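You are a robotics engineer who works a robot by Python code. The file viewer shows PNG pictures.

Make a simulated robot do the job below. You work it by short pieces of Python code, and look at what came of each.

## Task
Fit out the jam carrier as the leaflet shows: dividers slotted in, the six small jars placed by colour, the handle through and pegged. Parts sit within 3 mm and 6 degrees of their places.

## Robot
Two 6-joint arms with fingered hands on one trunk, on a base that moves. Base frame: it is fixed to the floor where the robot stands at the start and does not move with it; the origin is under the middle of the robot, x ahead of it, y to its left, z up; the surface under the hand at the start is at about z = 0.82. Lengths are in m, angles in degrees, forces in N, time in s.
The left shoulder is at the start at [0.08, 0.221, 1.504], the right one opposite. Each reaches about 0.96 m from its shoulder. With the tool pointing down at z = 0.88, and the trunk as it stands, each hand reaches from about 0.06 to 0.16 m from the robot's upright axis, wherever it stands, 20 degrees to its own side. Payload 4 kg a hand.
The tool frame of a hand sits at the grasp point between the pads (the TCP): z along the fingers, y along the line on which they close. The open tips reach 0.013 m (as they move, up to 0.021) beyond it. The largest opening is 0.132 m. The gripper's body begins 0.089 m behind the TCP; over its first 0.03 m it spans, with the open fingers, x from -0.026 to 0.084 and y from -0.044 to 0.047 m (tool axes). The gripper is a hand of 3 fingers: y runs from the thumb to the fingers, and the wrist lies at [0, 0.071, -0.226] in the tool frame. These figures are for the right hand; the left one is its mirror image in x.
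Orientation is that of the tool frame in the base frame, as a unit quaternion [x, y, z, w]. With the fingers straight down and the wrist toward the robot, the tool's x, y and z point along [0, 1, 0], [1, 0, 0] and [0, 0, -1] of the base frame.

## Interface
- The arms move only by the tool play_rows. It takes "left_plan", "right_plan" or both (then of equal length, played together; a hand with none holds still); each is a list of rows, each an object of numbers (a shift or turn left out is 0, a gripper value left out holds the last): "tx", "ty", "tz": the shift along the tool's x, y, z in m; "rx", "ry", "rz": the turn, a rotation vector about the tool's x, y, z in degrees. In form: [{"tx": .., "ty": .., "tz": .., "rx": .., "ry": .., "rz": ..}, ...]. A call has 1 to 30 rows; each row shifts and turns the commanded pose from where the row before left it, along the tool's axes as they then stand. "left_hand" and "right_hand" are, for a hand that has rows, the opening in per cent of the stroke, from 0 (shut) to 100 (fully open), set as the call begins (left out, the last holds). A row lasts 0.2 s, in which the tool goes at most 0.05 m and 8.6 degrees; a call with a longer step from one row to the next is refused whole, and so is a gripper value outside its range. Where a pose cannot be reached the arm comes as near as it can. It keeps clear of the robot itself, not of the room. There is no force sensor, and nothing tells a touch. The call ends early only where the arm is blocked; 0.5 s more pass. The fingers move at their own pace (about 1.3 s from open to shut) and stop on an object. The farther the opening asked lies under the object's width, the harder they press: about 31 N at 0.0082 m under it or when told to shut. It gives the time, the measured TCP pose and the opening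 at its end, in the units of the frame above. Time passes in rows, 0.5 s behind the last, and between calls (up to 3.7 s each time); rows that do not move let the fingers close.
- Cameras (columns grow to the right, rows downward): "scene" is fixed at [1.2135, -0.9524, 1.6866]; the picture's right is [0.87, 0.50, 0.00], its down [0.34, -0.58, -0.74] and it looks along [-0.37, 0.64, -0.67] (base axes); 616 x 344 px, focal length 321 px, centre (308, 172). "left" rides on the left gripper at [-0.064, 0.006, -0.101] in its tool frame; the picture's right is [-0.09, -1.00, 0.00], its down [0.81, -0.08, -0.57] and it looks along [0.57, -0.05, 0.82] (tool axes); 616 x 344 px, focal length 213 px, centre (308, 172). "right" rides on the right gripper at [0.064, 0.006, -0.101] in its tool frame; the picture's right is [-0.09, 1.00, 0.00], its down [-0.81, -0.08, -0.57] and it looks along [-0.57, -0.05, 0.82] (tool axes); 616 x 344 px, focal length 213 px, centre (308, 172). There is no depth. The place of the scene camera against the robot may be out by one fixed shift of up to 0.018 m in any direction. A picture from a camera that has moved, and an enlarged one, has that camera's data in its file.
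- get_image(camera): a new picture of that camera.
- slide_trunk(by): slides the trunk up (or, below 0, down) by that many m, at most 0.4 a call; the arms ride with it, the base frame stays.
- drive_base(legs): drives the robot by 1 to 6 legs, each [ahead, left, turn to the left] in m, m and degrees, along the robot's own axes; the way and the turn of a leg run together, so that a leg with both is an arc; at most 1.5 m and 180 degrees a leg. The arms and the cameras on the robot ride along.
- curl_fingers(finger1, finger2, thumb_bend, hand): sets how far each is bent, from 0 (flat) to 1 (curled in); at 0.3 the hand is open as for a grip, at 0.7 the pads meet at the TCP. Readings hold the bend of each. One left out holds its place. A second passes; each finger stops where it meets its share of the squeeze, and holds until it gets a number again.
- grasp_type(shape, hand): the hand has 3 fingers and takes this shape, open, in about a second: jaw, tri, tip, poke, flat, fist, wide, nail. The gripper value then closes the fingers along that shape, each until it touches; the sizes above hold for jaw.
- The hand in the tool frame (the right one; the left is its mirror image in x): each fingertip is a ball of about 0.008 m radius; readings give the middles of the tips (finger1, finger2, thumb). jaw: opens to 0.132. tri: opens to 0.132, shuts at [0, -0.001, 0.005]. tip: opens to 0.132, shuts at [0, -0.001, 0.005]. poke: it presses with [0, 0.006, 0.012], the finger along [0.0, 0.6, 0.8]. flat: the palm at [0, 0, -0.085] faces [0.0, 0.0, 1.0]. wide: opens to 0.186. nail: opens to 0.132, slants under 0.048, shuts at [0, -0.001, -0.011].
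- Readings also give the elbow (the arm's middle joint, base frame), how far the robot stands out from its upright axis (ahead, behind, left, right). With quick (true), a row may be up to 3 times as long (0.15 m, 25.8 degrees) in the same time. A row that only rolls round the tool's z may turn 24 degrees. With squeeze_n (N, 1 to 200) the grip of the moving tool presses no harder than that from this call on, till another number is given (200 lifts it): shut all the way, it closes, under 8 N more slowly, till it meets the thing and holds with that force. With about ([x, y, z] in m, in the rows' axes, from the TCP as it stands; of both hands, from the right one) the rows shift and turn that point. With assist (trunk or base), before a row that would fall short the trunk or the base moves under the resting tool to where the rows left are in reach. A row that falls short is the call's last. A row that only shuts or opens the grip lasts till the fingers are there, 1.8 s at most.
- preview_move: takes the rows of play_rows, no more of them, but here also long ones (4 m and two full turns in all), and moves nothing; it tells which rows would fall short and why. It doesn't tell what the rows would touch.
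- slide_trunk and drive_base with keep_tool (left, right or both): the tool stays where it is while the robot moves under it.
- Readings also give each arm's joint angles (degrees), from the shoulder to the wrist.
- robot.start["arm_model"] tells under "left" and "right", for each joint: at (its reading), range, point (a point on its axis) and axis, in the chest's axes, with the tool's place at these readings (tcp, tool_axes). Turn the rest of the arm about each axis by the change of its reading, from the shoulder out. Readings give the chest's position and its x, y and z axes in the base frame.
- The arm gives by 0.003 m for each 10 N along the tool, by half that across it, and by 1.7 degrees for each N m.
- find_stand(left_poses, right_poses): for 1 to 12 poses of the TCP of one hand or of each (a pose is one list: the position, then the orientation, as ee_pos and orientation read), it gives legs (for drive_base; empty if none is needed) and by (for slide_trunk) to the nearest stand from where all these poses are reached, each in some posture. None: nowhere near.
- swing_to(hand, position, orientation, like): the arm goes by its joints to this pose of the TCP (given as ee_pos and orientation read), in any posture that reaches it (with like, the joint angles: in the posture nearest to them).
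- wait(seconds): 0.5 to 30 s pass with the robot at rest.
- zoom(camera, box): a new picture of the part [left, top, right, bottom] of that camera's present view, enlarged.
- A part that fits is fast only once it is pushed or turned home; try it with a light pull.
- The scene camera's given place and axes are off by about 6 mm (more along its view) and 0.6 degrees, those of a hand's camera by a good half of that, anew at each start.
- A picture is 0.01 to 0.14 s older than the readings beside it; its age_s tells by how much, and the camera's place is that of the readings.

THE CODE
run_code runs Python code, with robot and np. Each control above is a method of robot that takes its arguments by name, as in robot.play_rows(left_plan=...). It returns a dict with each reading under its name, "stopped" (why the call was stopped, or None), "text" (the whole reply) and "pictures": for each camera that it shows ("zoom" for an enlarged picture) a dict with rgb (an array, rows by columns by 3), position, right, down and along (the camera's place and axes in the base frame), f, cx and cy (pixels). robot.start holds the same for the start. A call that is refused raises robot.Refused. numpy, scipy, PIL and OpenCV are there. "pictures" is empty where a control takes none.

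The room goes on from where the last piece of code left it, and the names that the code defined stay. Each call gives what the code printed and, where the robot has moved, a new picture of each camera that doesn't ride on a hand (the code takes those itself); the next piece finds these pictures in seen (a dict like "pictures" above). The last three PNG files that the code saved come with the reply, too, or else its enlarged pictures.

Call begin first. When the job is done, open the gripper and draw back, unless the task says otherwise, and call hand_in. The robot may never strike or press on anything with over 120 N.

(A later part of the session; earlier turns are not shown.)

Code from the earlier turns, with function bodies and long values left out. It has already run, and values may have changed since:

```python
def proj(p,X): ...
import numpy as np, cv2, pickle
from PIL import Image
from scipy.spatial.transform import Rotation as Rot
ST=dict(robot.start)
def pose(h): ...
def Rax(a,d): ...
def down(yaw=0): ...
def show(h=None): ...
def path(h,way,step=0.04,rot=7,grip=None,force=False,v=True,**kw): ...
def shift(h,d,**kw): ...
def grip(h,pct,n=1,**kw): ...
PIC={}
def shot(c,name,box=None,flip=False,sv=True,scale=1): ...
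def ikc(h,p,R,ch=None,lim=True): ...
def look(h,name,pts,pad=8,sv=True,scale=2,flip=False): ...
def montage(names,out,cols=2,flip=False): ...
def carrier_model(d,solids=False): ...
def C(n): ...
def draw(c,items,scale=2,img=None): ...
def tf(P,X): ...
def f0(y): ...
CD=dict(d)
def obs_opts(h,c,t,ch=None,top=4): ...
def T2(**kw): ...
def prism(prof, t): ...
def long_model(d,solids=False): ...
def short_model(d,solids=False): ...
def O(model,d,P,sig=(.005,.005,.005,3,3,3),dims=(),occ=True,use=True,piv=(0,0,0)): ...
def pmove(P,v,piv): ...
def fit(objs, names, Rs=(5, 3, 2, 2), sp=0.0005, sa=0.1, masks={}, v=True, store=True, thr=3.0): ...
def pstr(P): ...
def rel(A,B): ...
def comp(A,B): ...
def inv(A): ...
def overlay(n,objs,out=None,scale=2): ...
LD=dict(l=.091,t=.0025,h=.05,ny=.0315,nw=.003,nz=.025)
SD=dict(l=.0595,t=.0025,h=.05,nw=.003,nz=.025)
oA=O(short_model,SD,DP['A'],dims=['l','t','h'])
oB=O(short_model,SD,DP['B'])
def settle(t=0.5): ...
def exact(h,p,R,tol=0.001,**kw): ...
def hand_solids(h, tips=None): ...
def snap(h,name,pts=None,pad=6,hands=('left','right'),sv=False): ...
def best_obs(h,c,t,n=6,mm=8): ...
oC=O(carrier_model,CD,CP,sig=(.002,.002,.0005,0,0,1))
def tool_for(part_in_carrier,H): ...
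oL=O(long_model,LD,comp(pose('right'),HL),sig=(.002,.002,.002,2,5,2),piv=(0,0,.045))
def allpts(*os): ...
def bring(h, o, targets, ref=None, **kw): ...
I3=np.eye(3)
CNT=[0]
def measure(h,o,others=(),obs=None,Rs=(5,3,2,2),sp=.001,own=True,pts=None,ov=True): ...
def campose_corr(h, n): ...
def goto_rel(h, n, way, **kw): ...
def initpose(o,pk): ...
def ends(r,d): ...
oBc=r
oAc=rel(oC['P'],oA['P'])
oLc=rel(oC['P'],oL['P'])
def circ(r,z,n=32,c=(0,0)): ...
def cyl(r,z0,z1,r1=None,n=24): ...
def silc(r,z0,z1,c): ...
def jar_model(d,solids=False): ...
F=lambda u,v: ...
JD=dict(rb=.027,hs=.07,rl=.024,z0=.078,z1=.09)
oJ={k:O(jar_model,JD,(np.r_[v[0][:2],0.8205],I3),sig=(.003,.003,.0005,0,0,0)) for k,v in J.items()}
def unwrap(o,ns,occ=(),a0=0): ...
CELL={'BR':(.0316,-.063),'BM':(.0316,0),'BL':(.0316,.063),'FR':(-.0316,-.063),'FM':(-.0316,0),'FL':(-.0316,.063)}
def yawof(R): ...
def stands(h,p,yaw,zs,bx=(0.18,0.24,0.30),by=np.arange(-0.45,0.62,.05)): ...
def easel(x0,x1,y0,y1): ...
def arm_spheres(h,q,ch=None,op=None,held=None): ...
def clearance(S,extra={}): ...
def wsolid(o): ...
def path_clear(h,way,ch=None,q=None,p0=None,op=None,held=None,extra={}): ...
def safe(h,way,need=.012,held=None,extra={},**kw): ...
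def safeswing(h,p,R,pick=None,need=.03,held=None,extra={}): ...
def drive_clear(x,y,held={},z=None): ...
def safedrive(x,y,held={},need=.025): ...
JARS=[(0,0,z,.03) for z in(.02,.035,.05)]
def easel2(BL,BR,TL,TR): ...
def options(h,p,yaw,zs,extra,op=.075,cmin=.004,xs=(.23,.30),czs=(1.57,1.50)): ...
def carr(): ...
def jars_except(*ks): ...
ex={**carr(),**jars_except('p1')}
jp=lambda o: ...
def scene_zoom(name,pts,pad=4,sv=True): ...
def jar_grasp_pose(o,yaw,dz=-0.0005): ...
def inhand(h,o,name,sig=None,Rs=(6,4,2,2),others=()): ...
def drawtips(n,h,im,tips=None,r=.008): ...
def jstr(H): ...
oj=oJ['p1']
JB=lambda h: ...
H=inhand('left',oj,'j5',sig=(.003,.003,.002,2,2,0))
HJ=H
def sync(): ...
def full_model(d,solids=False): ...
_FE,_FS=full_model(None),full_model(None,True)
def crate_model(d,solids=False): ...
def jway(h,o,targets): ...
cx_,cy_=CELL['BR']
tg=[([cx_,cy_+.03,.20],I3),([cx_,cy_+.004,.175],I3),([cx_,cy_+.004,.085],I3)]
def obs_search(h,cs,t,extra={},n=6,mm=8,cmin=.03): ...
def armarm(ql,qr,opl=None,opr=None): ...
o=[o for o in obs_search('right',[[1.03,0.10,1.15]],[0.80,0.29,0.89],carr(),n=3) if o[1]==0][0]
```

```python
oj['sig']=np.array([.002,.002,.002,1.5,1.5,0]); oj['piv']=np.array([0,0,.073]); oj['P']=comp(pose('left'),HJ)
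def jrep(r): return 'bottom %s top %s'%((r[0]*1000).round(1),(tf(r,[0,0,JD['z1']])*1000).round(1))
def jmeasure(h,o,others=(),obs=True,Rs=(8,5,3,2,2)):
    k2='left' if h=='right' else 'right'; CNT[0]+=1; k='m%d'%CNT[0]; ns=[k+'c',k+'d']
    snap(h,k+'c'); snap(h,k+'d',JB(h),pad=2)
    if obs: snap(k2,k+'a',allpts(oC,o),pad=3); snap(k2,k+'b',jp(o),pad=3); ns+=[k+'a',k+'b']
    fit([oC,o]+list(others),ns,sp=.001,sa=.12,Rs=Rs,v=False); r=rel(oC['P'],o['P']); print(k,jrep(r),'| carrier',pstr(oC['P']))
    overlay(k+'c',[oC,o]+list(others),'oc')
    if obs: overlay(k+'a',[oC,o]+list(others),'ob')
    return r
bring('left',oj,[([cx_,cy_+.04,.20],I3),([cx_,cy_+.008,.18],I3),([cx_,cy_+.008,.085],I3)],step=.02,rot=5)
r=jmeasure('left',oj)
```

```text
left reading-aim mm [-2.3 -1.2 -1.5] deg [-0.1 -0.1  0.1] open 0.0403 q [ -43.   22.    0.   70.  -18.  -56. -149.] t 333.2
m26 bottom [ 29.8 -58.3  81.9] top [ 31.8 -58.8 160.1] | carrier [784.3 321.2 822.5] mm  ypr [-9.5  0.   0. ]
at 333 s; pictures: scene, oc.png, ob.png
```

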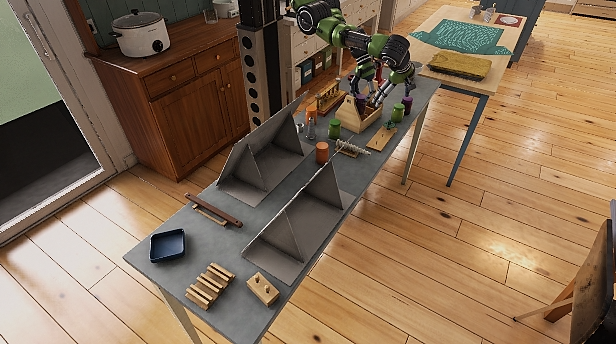

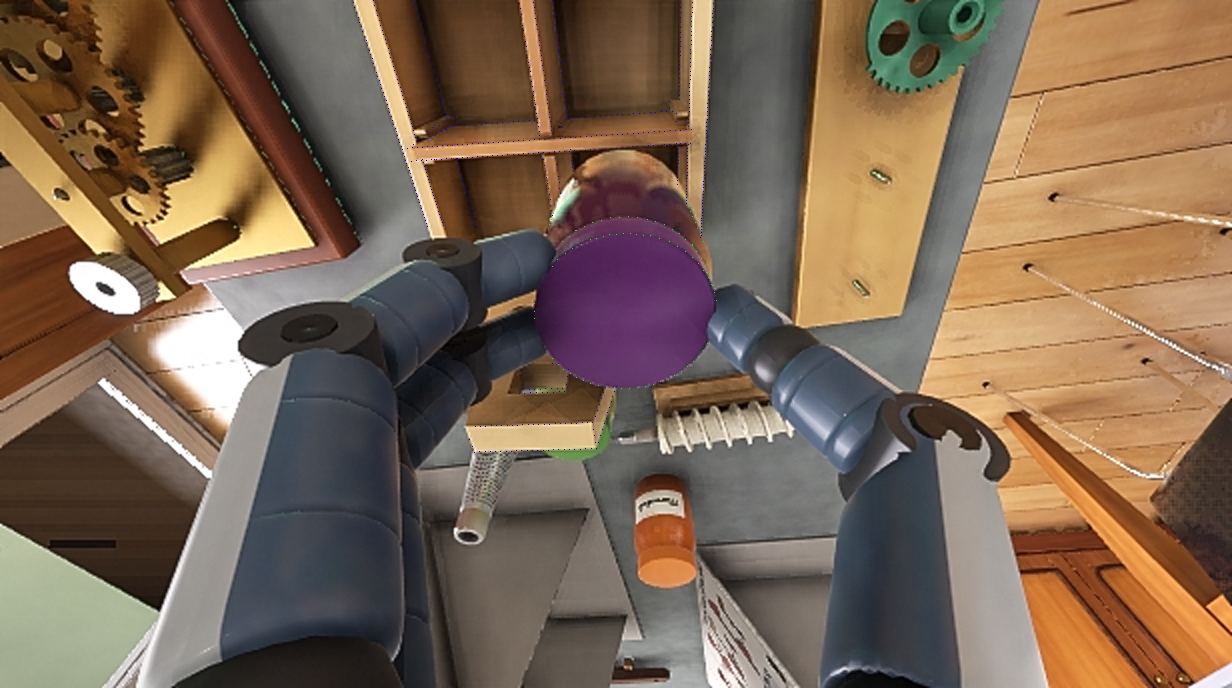

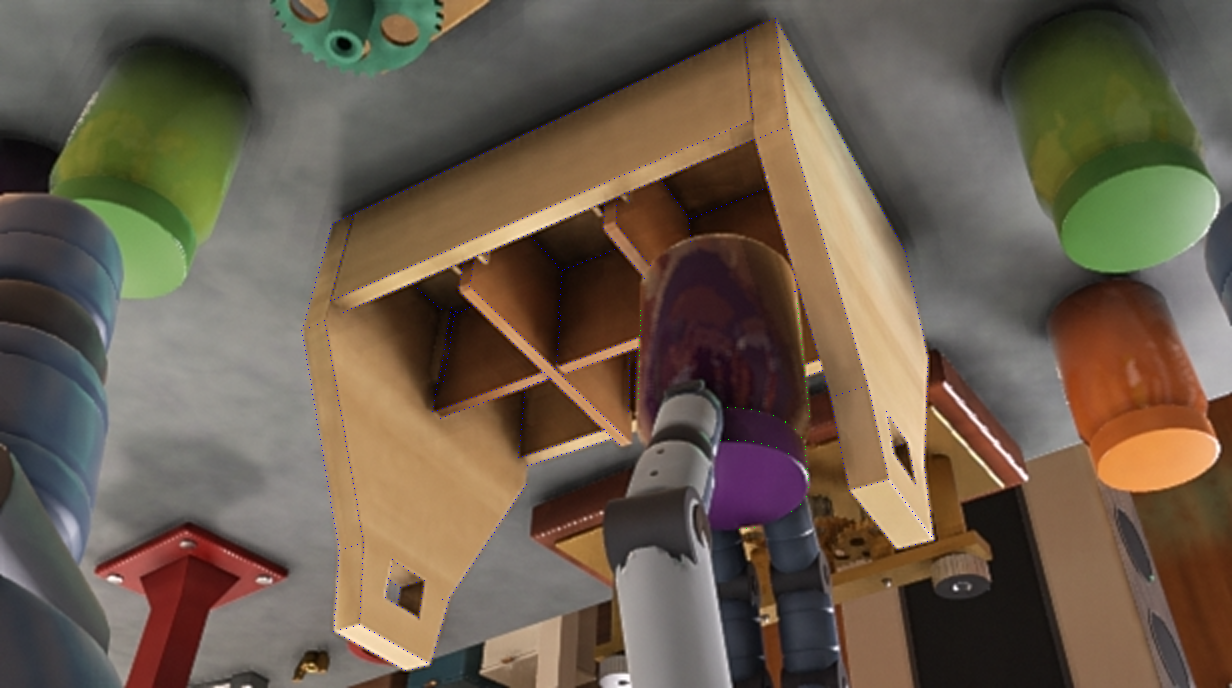

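```python
def jlower(h,o,xy,stages,others=(),obs=True,tol=.002):
    for zs in stages:
        bring(h,o,[([*xy,z],I3) for z in zs],step=.004,rot=1)
        r=jmeasure(h,o,others,obs)
        if np.abs(r[0]-[*xy,zs[-1]]).max()>tol or np.degrees(np.arccos(r[1][2,2]))>2: print('off'); return False
    return True
xy=(cx_+.0007,cy_)
jlower('left',oj,xy,[(.075,.068),(.04,),(.0105,)])
```

```text
left reading-aim mm [1.5 0.7 0.1] deg [ 0.4 -0.  -0. ] open 0.0401 q [ -44.   22.    0.   67.  -20.  -53. -147.] t 335.0
m27 bottom [ 33.  -60.4  67.8] top [ 33.7 -62.1 146. ] | carrier [783.6 321.1 822.5] mm  ypr [-9.5  0.   0. ]
off
at 335 s; pictures: scene, oc.png, ob.png
```

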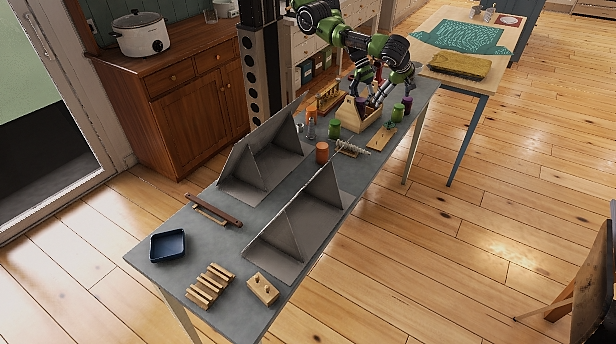

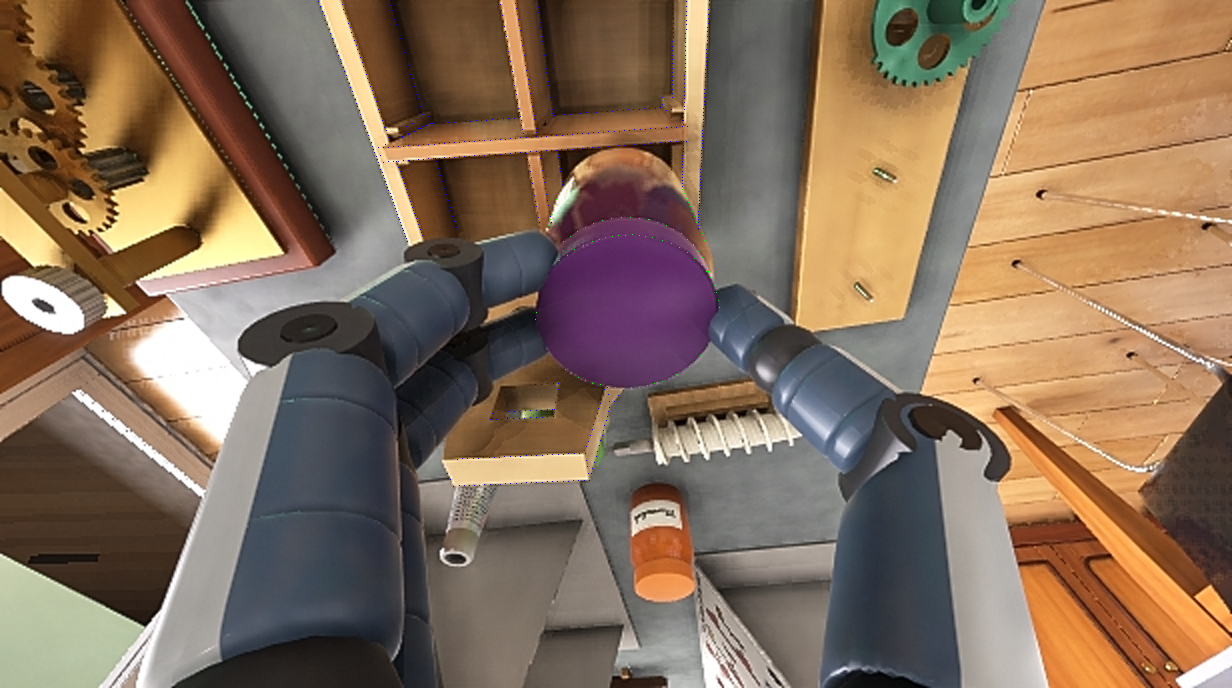

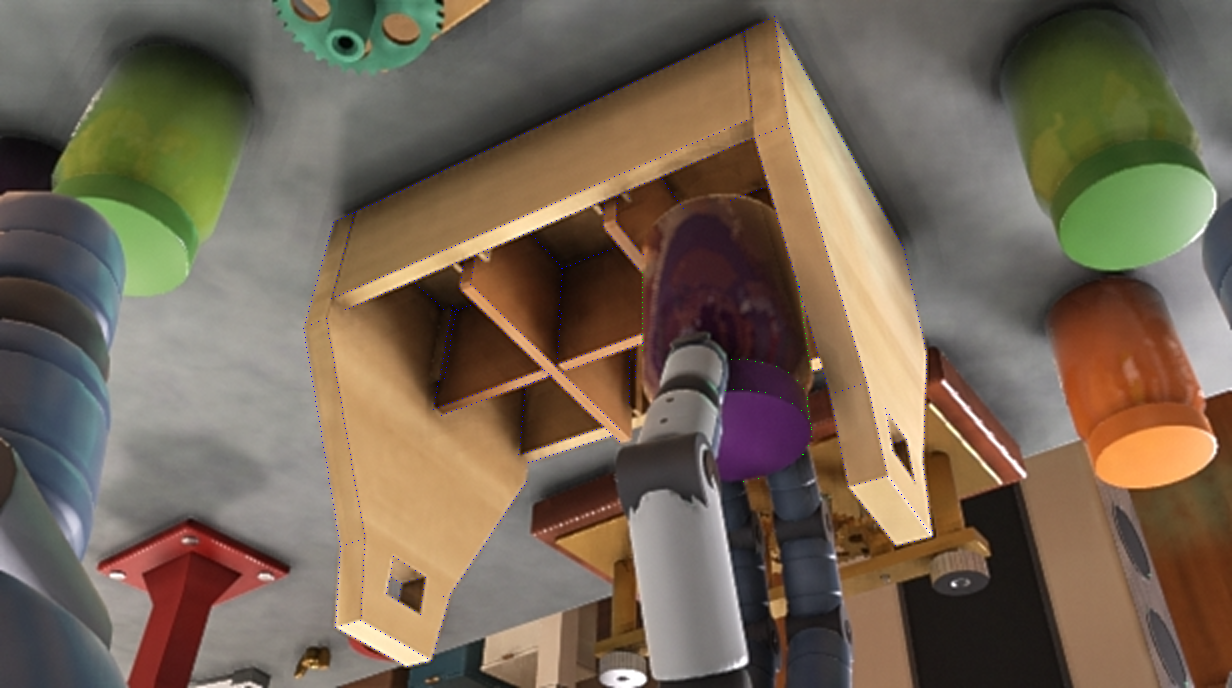

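```python
ok=jlower('left',oj,xy,[(.066,),(.052,),(.03,),(.0105,)])
Image.fromarray(overlay('m%db'%CNT[0],[oC,oj],False)).save('ob2.png')
```

```text
left reading-aim mm [-1.8  0.8 -0. ] deg [-0.1  0.3  0.1] open 0.0401 q [ -43.   21.    0.   68.  -19.  -52. -147.] t 336.2
m28 bottom [ 32.  -62.2  66.2] top [ 32.3 -62.2 144.4] | carrier [784.  321.1 822.5] mm  ypr [-9.47  0.    0.  ]
left reading-aim mm [ 0.6 -0.3 -0.9] deg [-0.1  0.1 -0.1] open 0.0401 q [ -43.   21.    0.   65.  -20.  -49. -146.] t 337.8
m29 bottom [ 32.2 -63.   51.2] top [ 32.2 -62.6 129.4] | carrier [784.1 321.6 822.7] mm  ypr [-9.49  0.    0.  ]
left reading-aim mm [ 0.1 -0.8  0. ] deg [ 0.1 -0.4  0.1] open 0.0401 q [ -44.   22.    0.   60.  -22.  -45. -143.] t 340.0
m30 bottom [ 32.9 -64.2  30.8] top [ 32.5 -64.3 109. ] | carrier [784.1 321.4 822.6] mm  ypr [-9.5  0.   0. ]
left reading-aim mm [1.  0.6 1.7] deg [-0.2 -0.2  0.1] open 0.0405 q [ -43.   23.    0.   55.  -24.  -42. -142.] t 342.3
m31 bottom [ 33.5 -62.7  11.7] top [ 32.3 -62.5  89.8] | carrier [784.3 321.5 822.6] mm  ypr [-9.56  0.    0.  ]
at 342 s; pictures: scene, oc.png, ob.png, ob2.png
```

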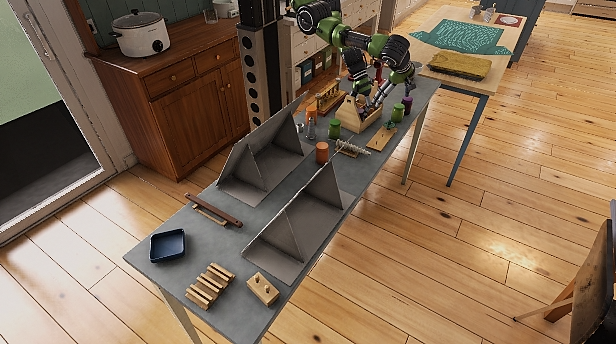

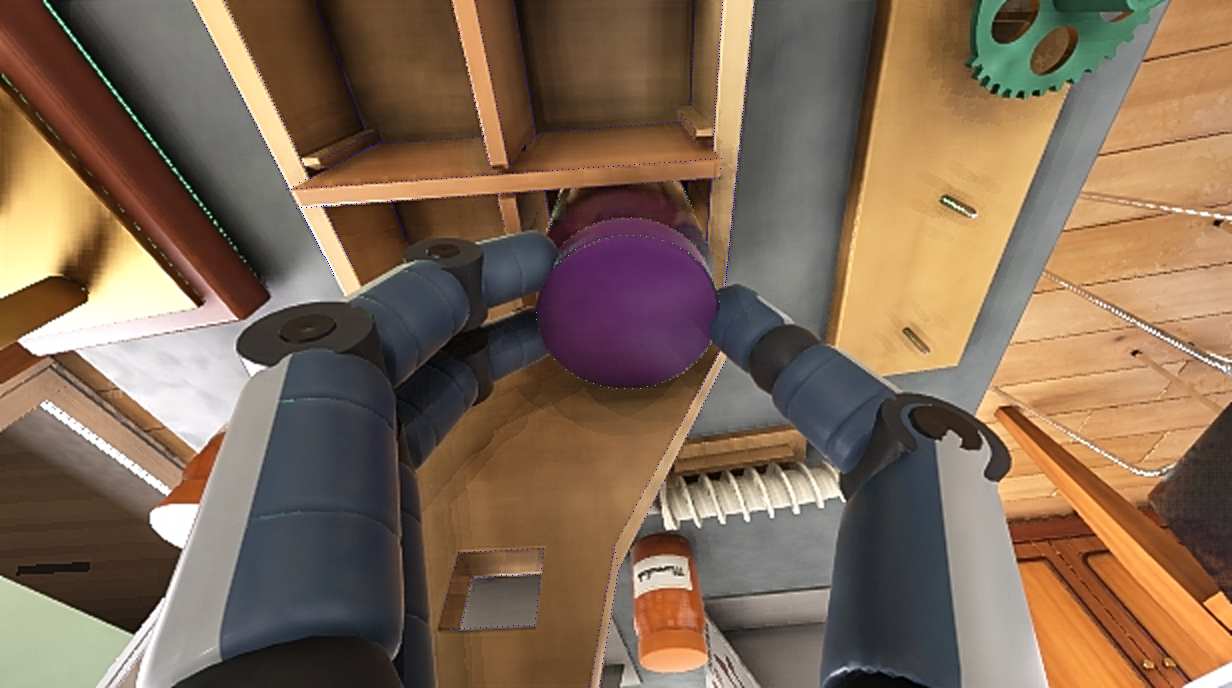

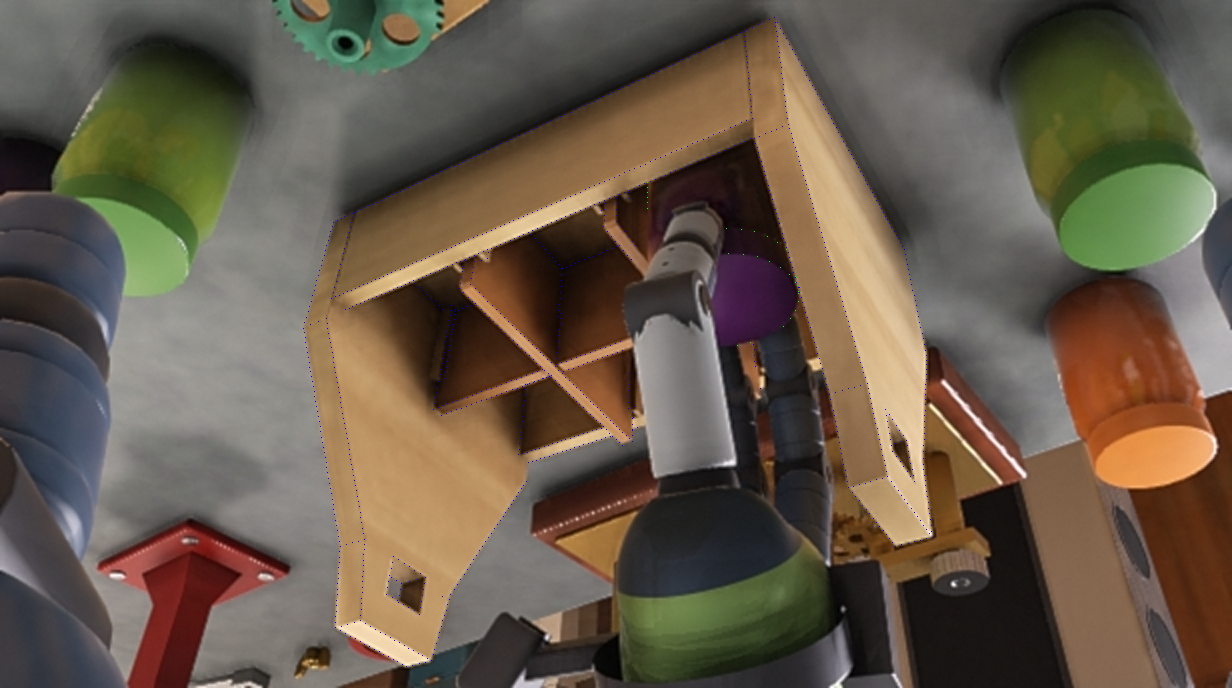

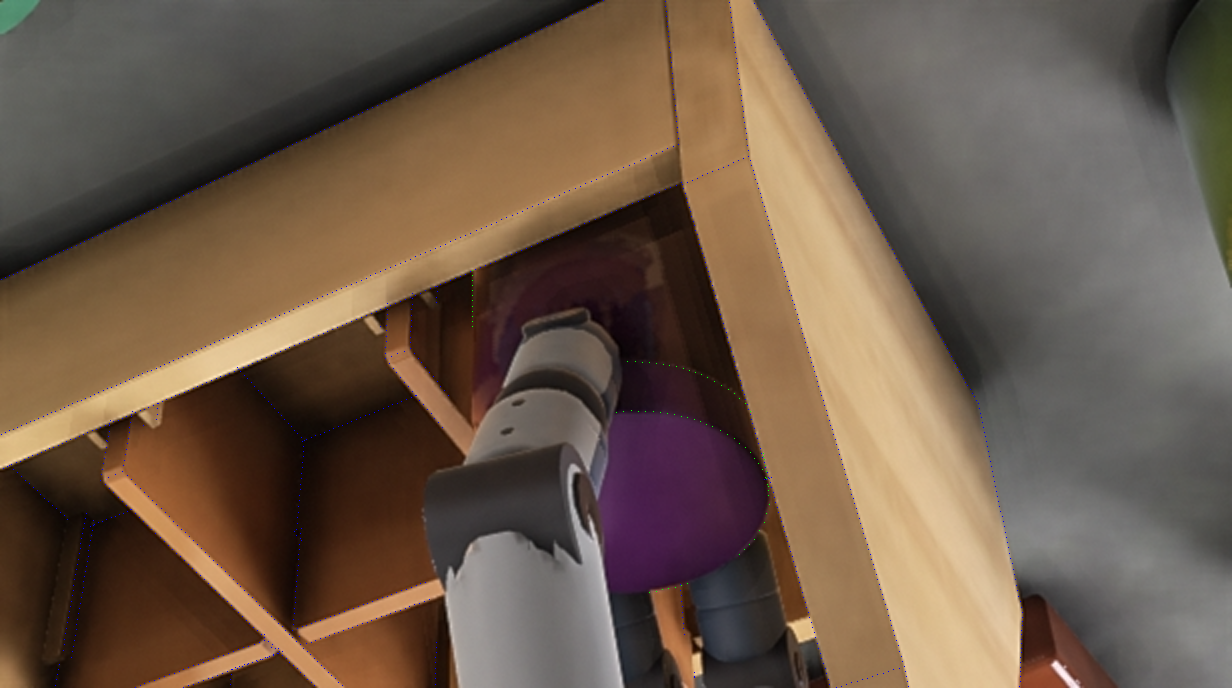

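```python
def jrelease(h,o,pct=40,others=(),obs=True,lift=(0,0,.03),dxy=(0,0)):
    r=rel(oC['P'],o['P']); shift(h,oC['P'][1]@np.array([*dxy,.0073-r[0][2]]),step=.0015); settle()
    grip(h,pct); settle()
    o['P']=comp(oC['P'],(np.r_[r[0][:2]+dxy,.008],Rax('z',yawof(r[1])))); o['sig']=np.array([.002,.002,.001,.2,.2,0]); o['piv']=np.zeros(3)
    shift(h,[0,0,.014],step=.003); shift(h,oC['P'][1]@np.array(lift),step=.008); settle()
    return jmeasure(h,o,others,obs)
r=jrelease('left',oj,lift=(0,.01,.03),dxy=(-.0006,0)); PL={'p1':r}
```

```text
left at [0.8051 0.2551 0.9105] err mm [ 1.1 -0.3  2.5] deg [ 0.1 -0.2 -0.2] open 0.0407 q [ -44.   23.    0.   54.  -24.  -41. -141.] t 343.1
left open 0.0533 bend [0.55, 0.55, 0.54] tips [[-0.0123, 0.0332, 0.0049], [0.0113, 0.0342, 0.0052], [0.0003, -0.0362, 0.0047]] None
left at [0.8043 0.2542 0.9216] err mm [ 1.2 -1.5 -1. ] deg [-0.  -0.2  0.1] open 0.0526 q [ -43.   23.    0.   57.  -22.  -44. -143.] t 346.8
left at [0.8056 0.2634 0.9512] err mm [-0.4 -0.7 -0.4] deg [0. 0. 0.] open 0.0526 q [ -42.   20.    0.   66.  -20.  -49. -147.] t 347.9
m32 bottom [ 33.1 -63.2  10.9] top [ 33.  -63.3  89.1] | carrier [783.9 321.6 822.1] mm  ypr [-9.55  0.    0.  ]
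at 348 s; pictures: scene, oc.png, ob.png
```

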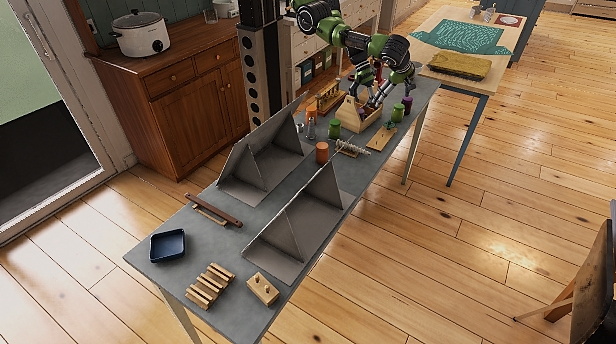

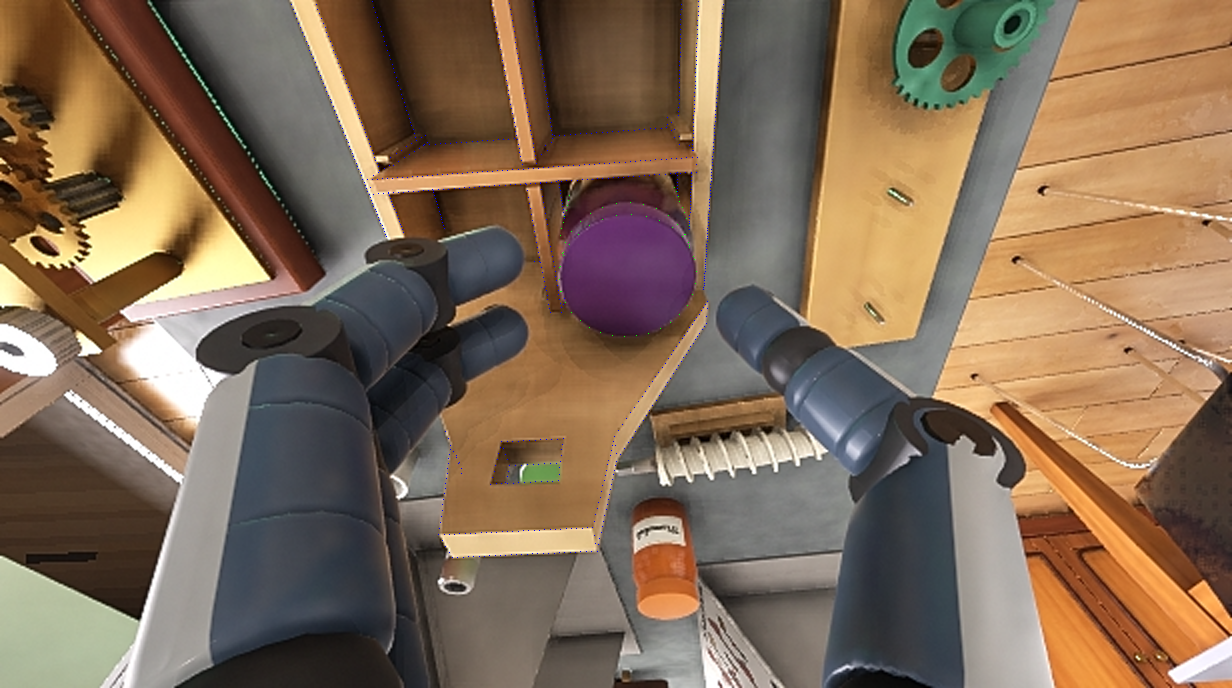

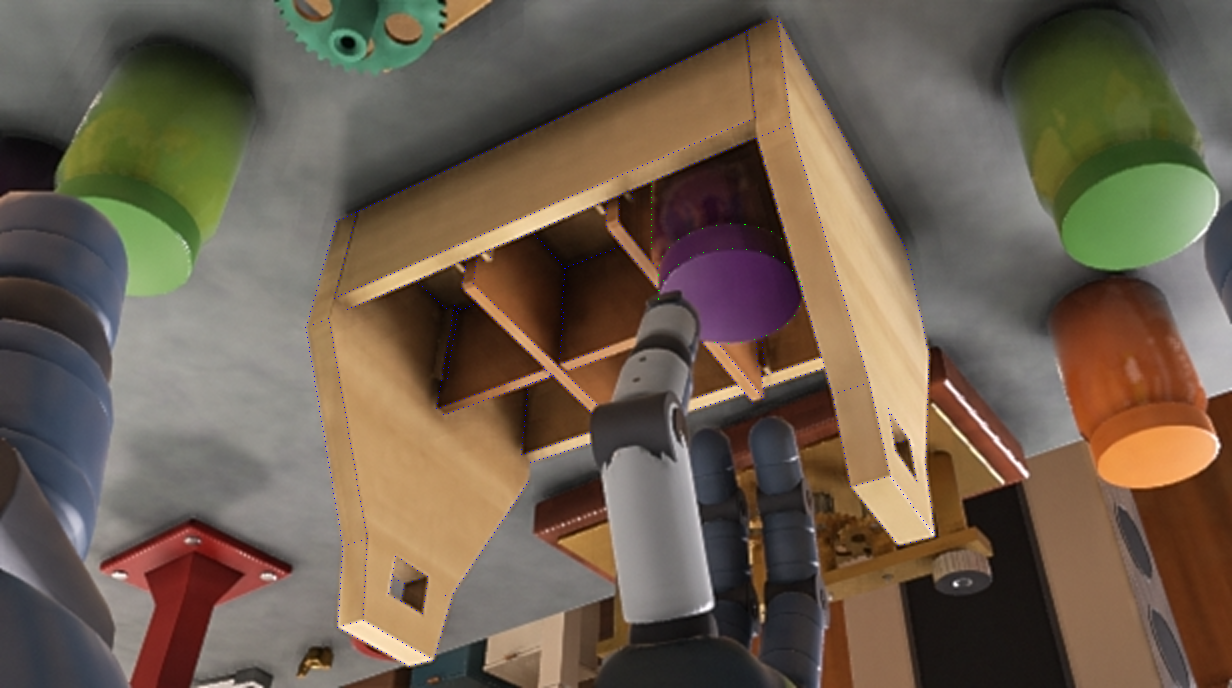

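```python
print('table corner',T2(rk0=(152,481),rk1=(312,613),rk2=(606,669)))
print('carrier bottom corner',T2(cr0=(769,43),cr1=(615,53),z7=F(900,638)))
# side-on looks at the carrier's foot and at a jar's foot from the stored pictures
c=C('m31a'); oG=oJ['g1']
ims=[]
for n,o in (('m31a',oJ['g1']),('m31a',oJ['g2']),('z9',oJ['p2']),('z8',oJ['o1'])):
    c=C(n); im=draw(c,[(tf(o['P'],np.concatenate([circ(.0266,z,64)])),None,col) for z,col in ((0,(255,0,0)),(-.003,(255,255,0)))],scale=4)
    u,v=(proj(c,o['P'][0])*4).astype(int); im=cv2.copyMakeBorder(im,300,300,300,300,cv2.BORDER_CONSTANT); ims.append(im[v+20:v+420,u:u+600])
montage(ims,'m')
```

```text
table corner (array([ 0.9562, -0.7848,  0.8167]), [[0.2, -0.0], [-0.4, 0.5], [0.1, -0.4]])
carrier bottom corner (array([0.7001, 0.2307, 0.8241]), [[0.3, -0.0], [-0.7, -0.0], [0.7, -0.2]])
at 348 s; pictures: m.png
```

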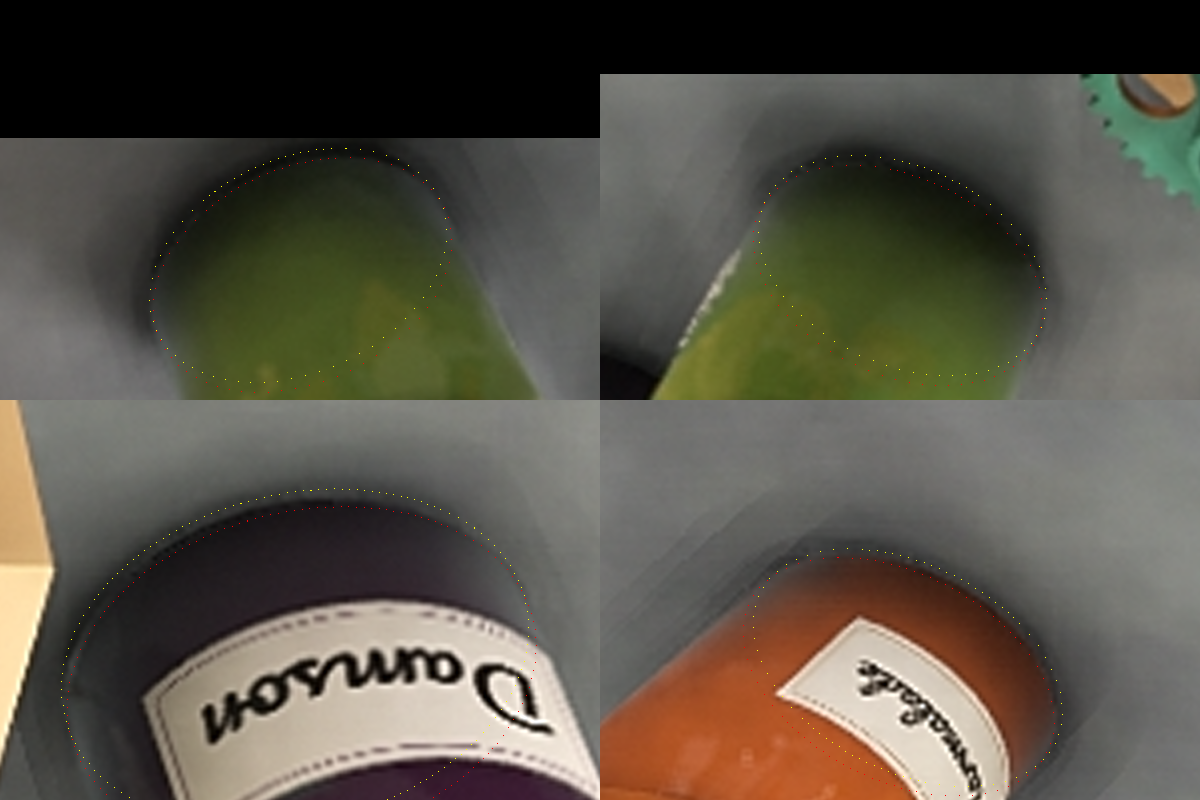

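```python
JD.update(z0=JD['z0']+.003,z1=JD['z1']+.003,hs=.058)
for k,o in oJ.items(): o['P']=(o['P'][0]-[0,0,.003],o['P'][1])
PL['p1']=rel(oC['P'],oJ['p1']['P'])
im=np.array(Image.open('z6.png')); s=4.5
src_=np.float32([(307,160),(940,234),(845,595),(243,517)]); L_,W_=104.2,68.6
dst=np.float32([(616-L_*s,344-W_*s),(616+L_*s,344-W_*s),(616+L_*s,344+W_*s),(616-L_*s,344+W_*s)])
w=cv2.warpPerspective(im,cv2.getPerspectiveTransform(src_,dst),(1232,688),flags=cv2.INTER_CUBIC)
for k,(X,Y) in CELL.items(): cv2.circle(w,(int(616-Y*1e3*s),int(344-X*1e3*s)),int(26.6*s),(255,255,0),1)
for y_ in range(-135,136,5): cv2.line(w,(int(616+y_*s),340),(int(616+y_*s),348 if y_%10 else 356),(0,255,255),1)
Image.fromarray(w).save('top.png')
```

```text
at 348 s; pictures: top.png
```

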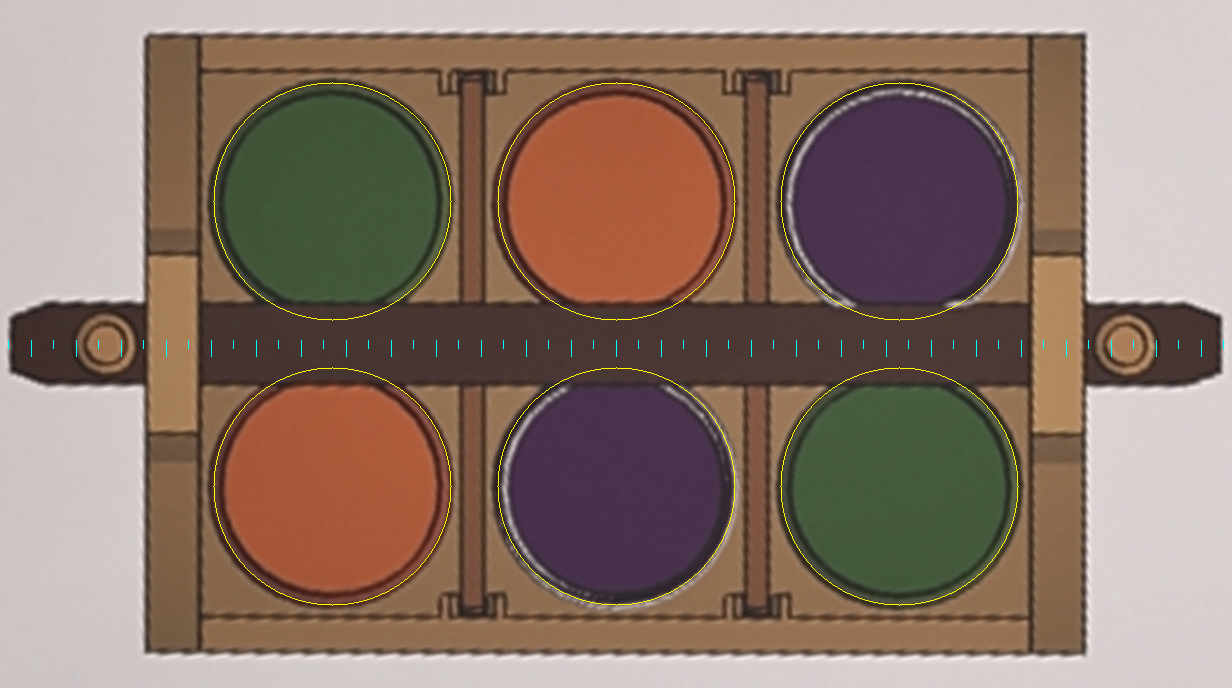

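```python
def placed(): 
    for k,r in PL.items(): oJ[k]['P']=comp(oC['P'],r); oJ[k]['sig']=np.array([.0007,.0007,.0003,0,0,0])
    return [oJ[k] for k in PL]
JARS=[(0,0,z,.028) for z in(.02,.04,.055)]
def EX(*ks): return {**carr(),**jars_except(*ks)}
safe('left',[(tf(oC['P'],[.03,-.03,.20]),pose('left')[1]),([0.79,0.42,1.10],down(195)),([0.78,0.62,1.19],down(225))],extra=EX(),need=.001,grip=50)
safe('right',[([0.78,0.16,1.2],down(228))],extra=EX())
safeswing('left',[0.80,0.62,1.19],down(130),pick=lambda s:s[5]<0,extra=EX())
for psi in (150,160,170,180):
    print(psi,options('left',oJ['o1']['P'][0],psi-87.5,(.9,.96),EX('o1'),czs=(1.57,),xs=(.28,),op=.066),stands('left',tf(oC['P'],[*CELL['BM'],0]),psi-9.5,(.905,1.0,1.09),bx=(.28,)))
```

```text
clear (0.029, 'crate_model40_22') margin 10
left at [0.7774 0.6238 1.1906] err mm [-2.6  3.8  0.6] deg [-0.1 -0.1  0.1] open 0.066 q [ -10.    8.    0.  126.  -33. -105. -142.] t 351.7
clear (0.09, 'near easel') margin 7
right at [0.7795 0.161  1.2003] err mm [-0.5  1.   0.3] deg [-0.   0.3  0.1] open 0.1314 q [  13.   11.    0.  124.   37. -109.  139.] t 353.7
swing clear (0.157, 'mill') [   6.   11.    0.  120.   33. -104.  141.]
None
left p [0.8    0.6215 1.1892] z [-0.002 -0.001 -1.   ] y [-0.645  0.765  0.001] open 0.0659 q [   6.   11.    0.  121.   33. -104.  141.]
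150 [(1.57, 0.28, -0.1, '+', 14, (0.018, 'near easel')), (1.57, 0.28, 0.0, '+', 23, (0.025, 'near easel')), (1.57, 0.28, 0.1, '+', 33, (0.026, 'worm'))] {'+': {0.28: (-0.25, 0.3)}}
160 [(1.57, 0.28, -0.2, '+', 11, (0.008, 'near easel')), (1.57, 0.28, -0.1, '+', 20, (0.011, 'near easel')), (1.57, 0.28, 0.0, '+', 29, (0.021, 'near easel')), (1.57, 0.28, 0.1, '+', 39, (0.026, 'worm'))] {'+': {0.28: (-0.25, 0.2)}}
170 [(1.57, 0.28, -0.3, '+', 9, (0.011, 'near easel')), (1.57, 0.28, -0.2, '+', 17, (0.01, 'near easel')), (1.57, 0.28, -0.1, '+', 26, (0.012, 'near easel')), (1.57, 0.28, 0.0, '+', 35, (0.013, 'near easel')), (1.57, 0.28, 0.1, '+', 44, (0.026, 'worm'))] {'+': {0.28: (-0.25, 0.1)}, '-': {0.28: (0.45, 0.5)}}
180 [(1.57, 0.28, -0.3, '+', 15, (0.007, 'near easel')), (1.57, 0.28, -0.1, '+', 32, (0.005, 'near easel')), (1.57, 0.28, 0.0, '+', 41, (0.012, 'near easel')), (1.57, 0.28, 0.1, '+', 50, (0.025, 'near easel'))] {'+': {0.28: (-0.3, 0.05)}, '-': {0.28: (0.3, 0.5)}}
at 360 s; pictures: scene
```

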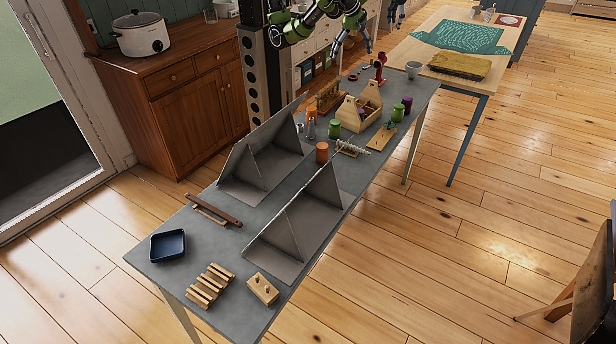

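```python
def japproach(h,k,psi,via=(),need=.008):
    o=oJ[k]; yaw=psi+yawof(o['P'][1]); G=jar_grasp_pose(o,yaw); ex=EX(k); CNT[0]+=1; n='j%d'%CNT[0]
    safe(h,list(via)+[(G[0]+[0,0,.04],G[1])],extra=ex,step=.025,need=need); settle()
    snap(h,n+'a',jp(o),pad=12); o['sig']=np.array([.003,.003,.001,0,0,0]); o['piv']=np.zeros(3); fit([o],[n+'a'],sp=.0008,Rs=(10,6,4,2,2))
    G=jar_grasp_pose(o,yaw); G=(G[0]-G[1][:,1]*.0008,G[1]); c=path_clear(h,[G],extra=ex); print(c[:2]); assert c[0][0]>need-.004 and c[1]>0
    goto_rel(h,n+'a',[(G[0]+[0,0,.025],G[1]),G],step=.008)
    snap(h,n+'b',JB(h),pad=2); H=inhand(h,o,n+'b',sig=(.003,.003,.003,.2,.2,0)); print(jstr(H)); overlay(n+'b',[o],'oc'); return H
def jgrab(h,k):
    o=oJ[k]; CNT[0]+=1; n='j%d'%CNT[0]; H=rel(pose(h),o['P']); o['piv']=np.array([0,0,.076])
    grip(h,0,squeeze_n=20); settle(); shift(h,[0,0,.02],step=.005); settle(); o['P']=comp(pose(h),H)
    snap(h,n+'c',JB(h),pad=2); H=inhand(h,o,n+'c',sig=(.003,.003,.002,1.5,1.5,0),Rs=(10,6,4,2,2)); print(jstr(H),ST[h+'_opening']); overlay(n+'c',[o],'oc'); o['sig']=np.array([.002,.002,.002,1.5,1.5,0]); return H
safedrive(0.28,0.10)
H=japproach('left','o1',165,via=[([0.80,0.12,1.10],down(105)),([0.80,0.02,1.02],down(85))])
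```

```text
drive clear [(0.16, 'mill'), (0.11, 'near easel')]
base [0.2796, 0.0983, -0.6] None t 362.2
clear (0.051, 'worm') margin 12
left at [ 0.7749 -0.0451  0.9371] err mm [ 0.  -0.5 -2.5] deg [0.  0.2 0.1] open 0.0659 q [-34.  24.   0.  58.  39. -70. 103.] t 366.7
fit [('j33a', 105, 0.25)] {}
   jar_model [775.2 -45.1 819.1] mm  ypr [-87.5   0.    0. ] sd [0.8  0.8  0.63 0.   0.   0.  ]
((0.025, 'worm'), 43)
left at [ 0.777  -0.0449  0.8992] err mm [ 1.7 -0.3 -0.7] deg [-0.  -0.4 -0.4] open 0.0659 q [-34.  26.   0.  48.  42. -63.  96.] t 369.3
lid top in tool [ 1.  -2.7 -0.9] mm, tilt [-0.5  0.3]
at 370 s; pictures: scene, oc.png
```

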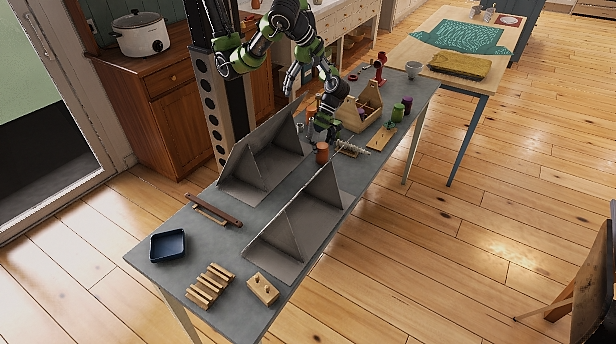

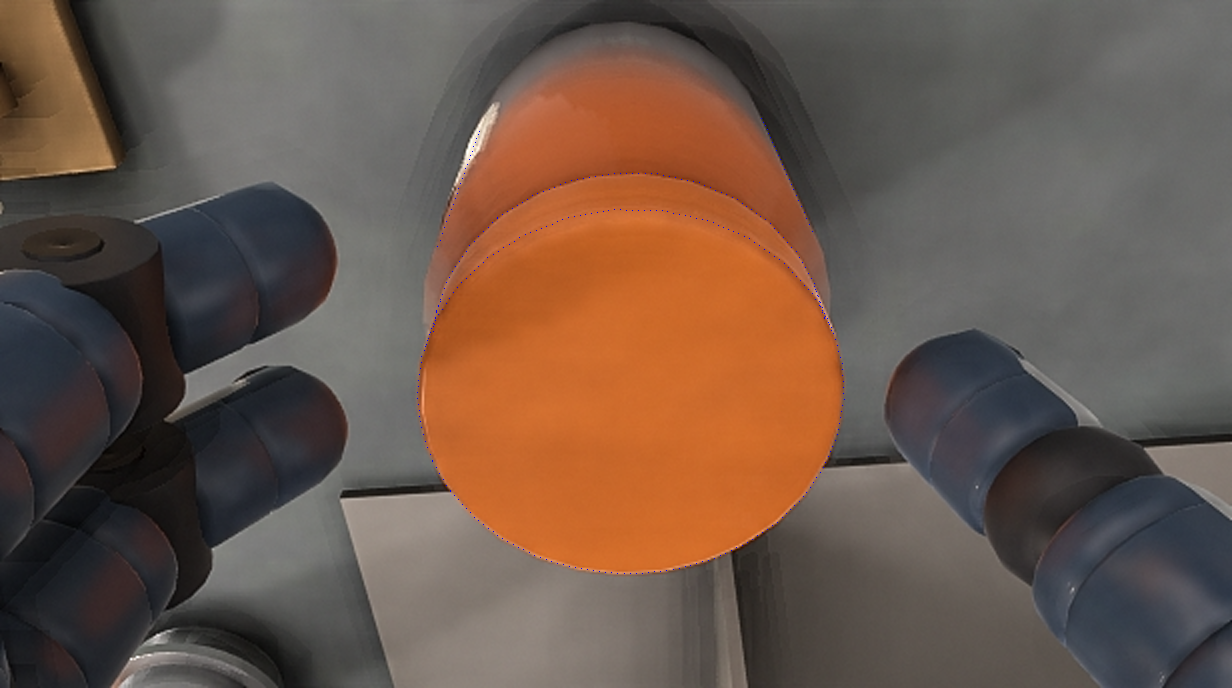

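```python
def camframe(p):
    W=np.array([p['right'],p['down'],p['along']]).T; U,_,Vt=np.linalg.svd(W); return (np.array(p['position']),U@Vt)
NOM={}
for h in ('left','right'):
    Ls=[rel(p['tool'],camframe(p)) for p in PIC.values() if p['cam']==h]
    t=np.array([a[0] for a in Ls]); Rm=Rot.from_matrix([a[1] for a in Ls]).mean().as_matrix(); NOM[h]=(np.median(t,0),Rm); print(h,len(t),NOM[h][0],t.std(0)*1000)
def snap(h,name,pts=None,pad=6,hands=('left','right'),sv=False):
    p=look(h,name,pts,pad=pad,sv=sv) if pts is not None else shot(h,name,sv=sv,scale=2)
    p['poses']={k:pose(k) for k in('left','right')}; p['poses'][h]=comp(camframe(p),inv(NOM[h]))
    p['occ']=[(p['poses'][k],hand_solids(k)) for k in hands]; return p
for n in ('j3','j5'): print(n,jstr(rel(comp(camframe(PIC[n]),inv(NOM['left'])),(PIC[n]['poses']['left'][0],I3)))[:0],(rel(comp(camframe(PIC[n]),inv(NOM['left'])),PIC[n]['poses']['left'])[0]*1000).round(1))
def jcentre(h,k,aim):
    CNT[0]+=1; n='j%d'%CNT[0]; snap(h,n,JB(h),pad=2); H=inhand(h,oJ[k],n,sig=(.003,.003,.003,.1,.1,0)); d=tf(H,[0,0,JD['z1']])-aim; print(jstr(H))
    if np.abs(d).max()>.0008: shift(h,pose(h)[1]@d,v=False); settle(); snap(h,n,JB(h),pad=2); H=inhand(h,oJ[k],n,sig=(.003,.003,.003,.1,.1,0)); print(jstr(H))
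    return H
AIM={'left':np.array([0,-.0003,-.0005])}
jcentre('left','o1',AIM['left']); HJ=jgrab('left','o1')
```

```text
left 95 [-0.0646  0.0054 -0.101 ] [0.7894 0.9166 0.8956]
right 81 [ 0.0643  0.0064 -0.1016] [0.9208 0.9066 0.7253]
j3  [ 0.2 -2.   0.4]
j5  [-0.2 -1.2  0.9]
lid top in tool [-0.3 -1.7 -1.3] mm, tilt [-0.5  0.4]
lid top in tool [ 0.3 -0.2 -0.2] mm, tilt [-0.5  0.5]
left open 0.0415 bend [0.58, 0.57, 0.57] tips [[-0.0118, 0.0279, 0.0057], [0.0122, 0.0293, 0.0054], [0.0, -0.0296, 0.0032]] None
left at [ 0.775  -0.0468  0.9203] err mm [-1.3 -0.8  0.1] deg [-0.  -0.1  0. ] open 0.0422 q [-34.  25.   0.  54.  40. -67. 100.] t 374.1
lid top in tool [ 0.4  0.6 -1. ] mm, tilt [0.6 1.2] 0.0422
at 375 s; pictures: scene, oc.png
```

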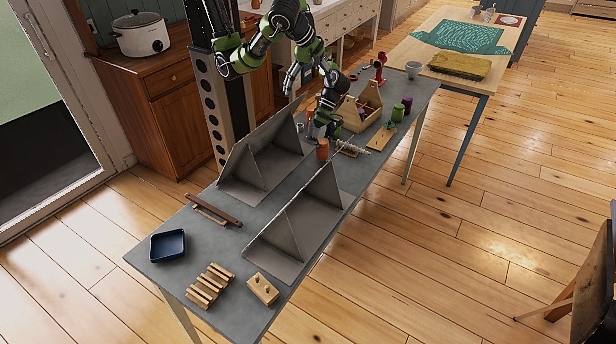

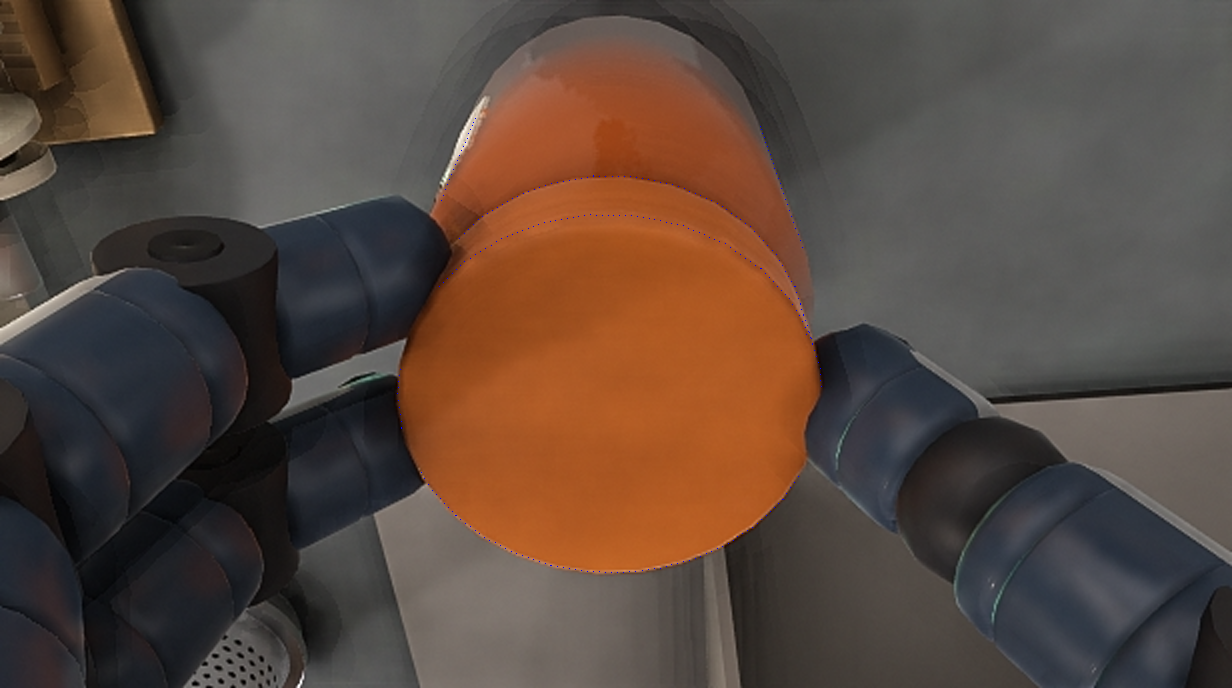

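```python
def jabove(h,k,H,cell,via,off=(0,0),z=.175,need=.008):
    o=oJ[k]; o['P']=comp(pose(h),H); w=jway(h,o,[([CELL[cell][0]+off[0],CELL[cell][1]+off[1],z],I3)])
    safe(h,list(via)+w,extra=EX(k),held=JARS,step=.025,rot=5,need=need); settle(); o['P']=comp(pose(h),H); return o
def observer(h,cs,t,other_qs,extra,roll=None):
    L=obs_search(h,cs,t,extra,n=0)
    for o in L:
        if roll is not None and o[1] not in roll: continue
        aa=min(armarm(*((q,o[4]) if h=='right' else (o[4],q)),**({'opr':.132} if h=='right' else {'opl':.132})) for q in other_qs)
        c,m,q=path_clear(h,[(o[2],o[3])],extra=extra,op=.132)
        if aa>.04 and c[0]>.03 and m>3 and np.abs(q-o[4]).max()<5:
            print('observer',o[6],o[1],'arm-arm',aa,c,m); return path(h,[(o[2],o[3])],grip=100,step=.03)
    raise RuntimeError('no observer')
def qs_down(h,dz=(0,.08,.17)):
    p,R=pose(h); out=[]; q=np.array(ST[h+'_joint angles'])
    for d in dz:
        s=ikc(h,p-[0,0,d],R,lim=False); q=min(s,key=lambda x:np.abs(x-q).sum()); out.append(q)
    return out
p0,R0=pose('left')
oj=jabove('left','o1',HJ,'BM',[(p0+[0.015,0.01,.08],R0),([0.81,0.10,1.09],down(115))])
observer('right',[[1.03,0.12,1.15],[1.02,0.08,1.18]],[0.80,0.31,0.89],qs_down('left'),EX())
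bring('left',oj,[([*CELL['BM'],.10],I3)],step=.015)
r=jmeasure('left',oj,placed())
```

```text
clear (0.011, 'crate_model40_20') margin 18
left at [0.8161 0.3178 1.0786] err mm [0.3 1.4 1.3] deg [-0.3 -0.1 -0. ] open 0.041 q [  4.   4.   0. 109.  19. -79. 153.] t 380.0
observer [1.02, 0.08, 1.18] -15 arm-arm 0.14 (0.087, 'near easel') 8
right at [0.9626 0.143  1.0962] err mm [0.2 0.7 0.7] deg [-0.3  0.2  0.1] open 0.1314 q [-14.  36.   0.  61.  45. -68. 131.] t 384.3
left reading-aim mm [-0.4 -0.2 -0.1] deg [ 0.3 -0.1 -0. ] open 0.0412 q [  4.   2.   0.  99.  19. -67. 149.] t 386.4
m36 bottom [32.1  0.3 99.4] top [ 33.2  -0.6 180.6] | carrier [783.7 322.2 821.7] mm  ypr [-9.53  0.    0.  ]
at 386 s; pictures: scene, oc.png, ob.png
```

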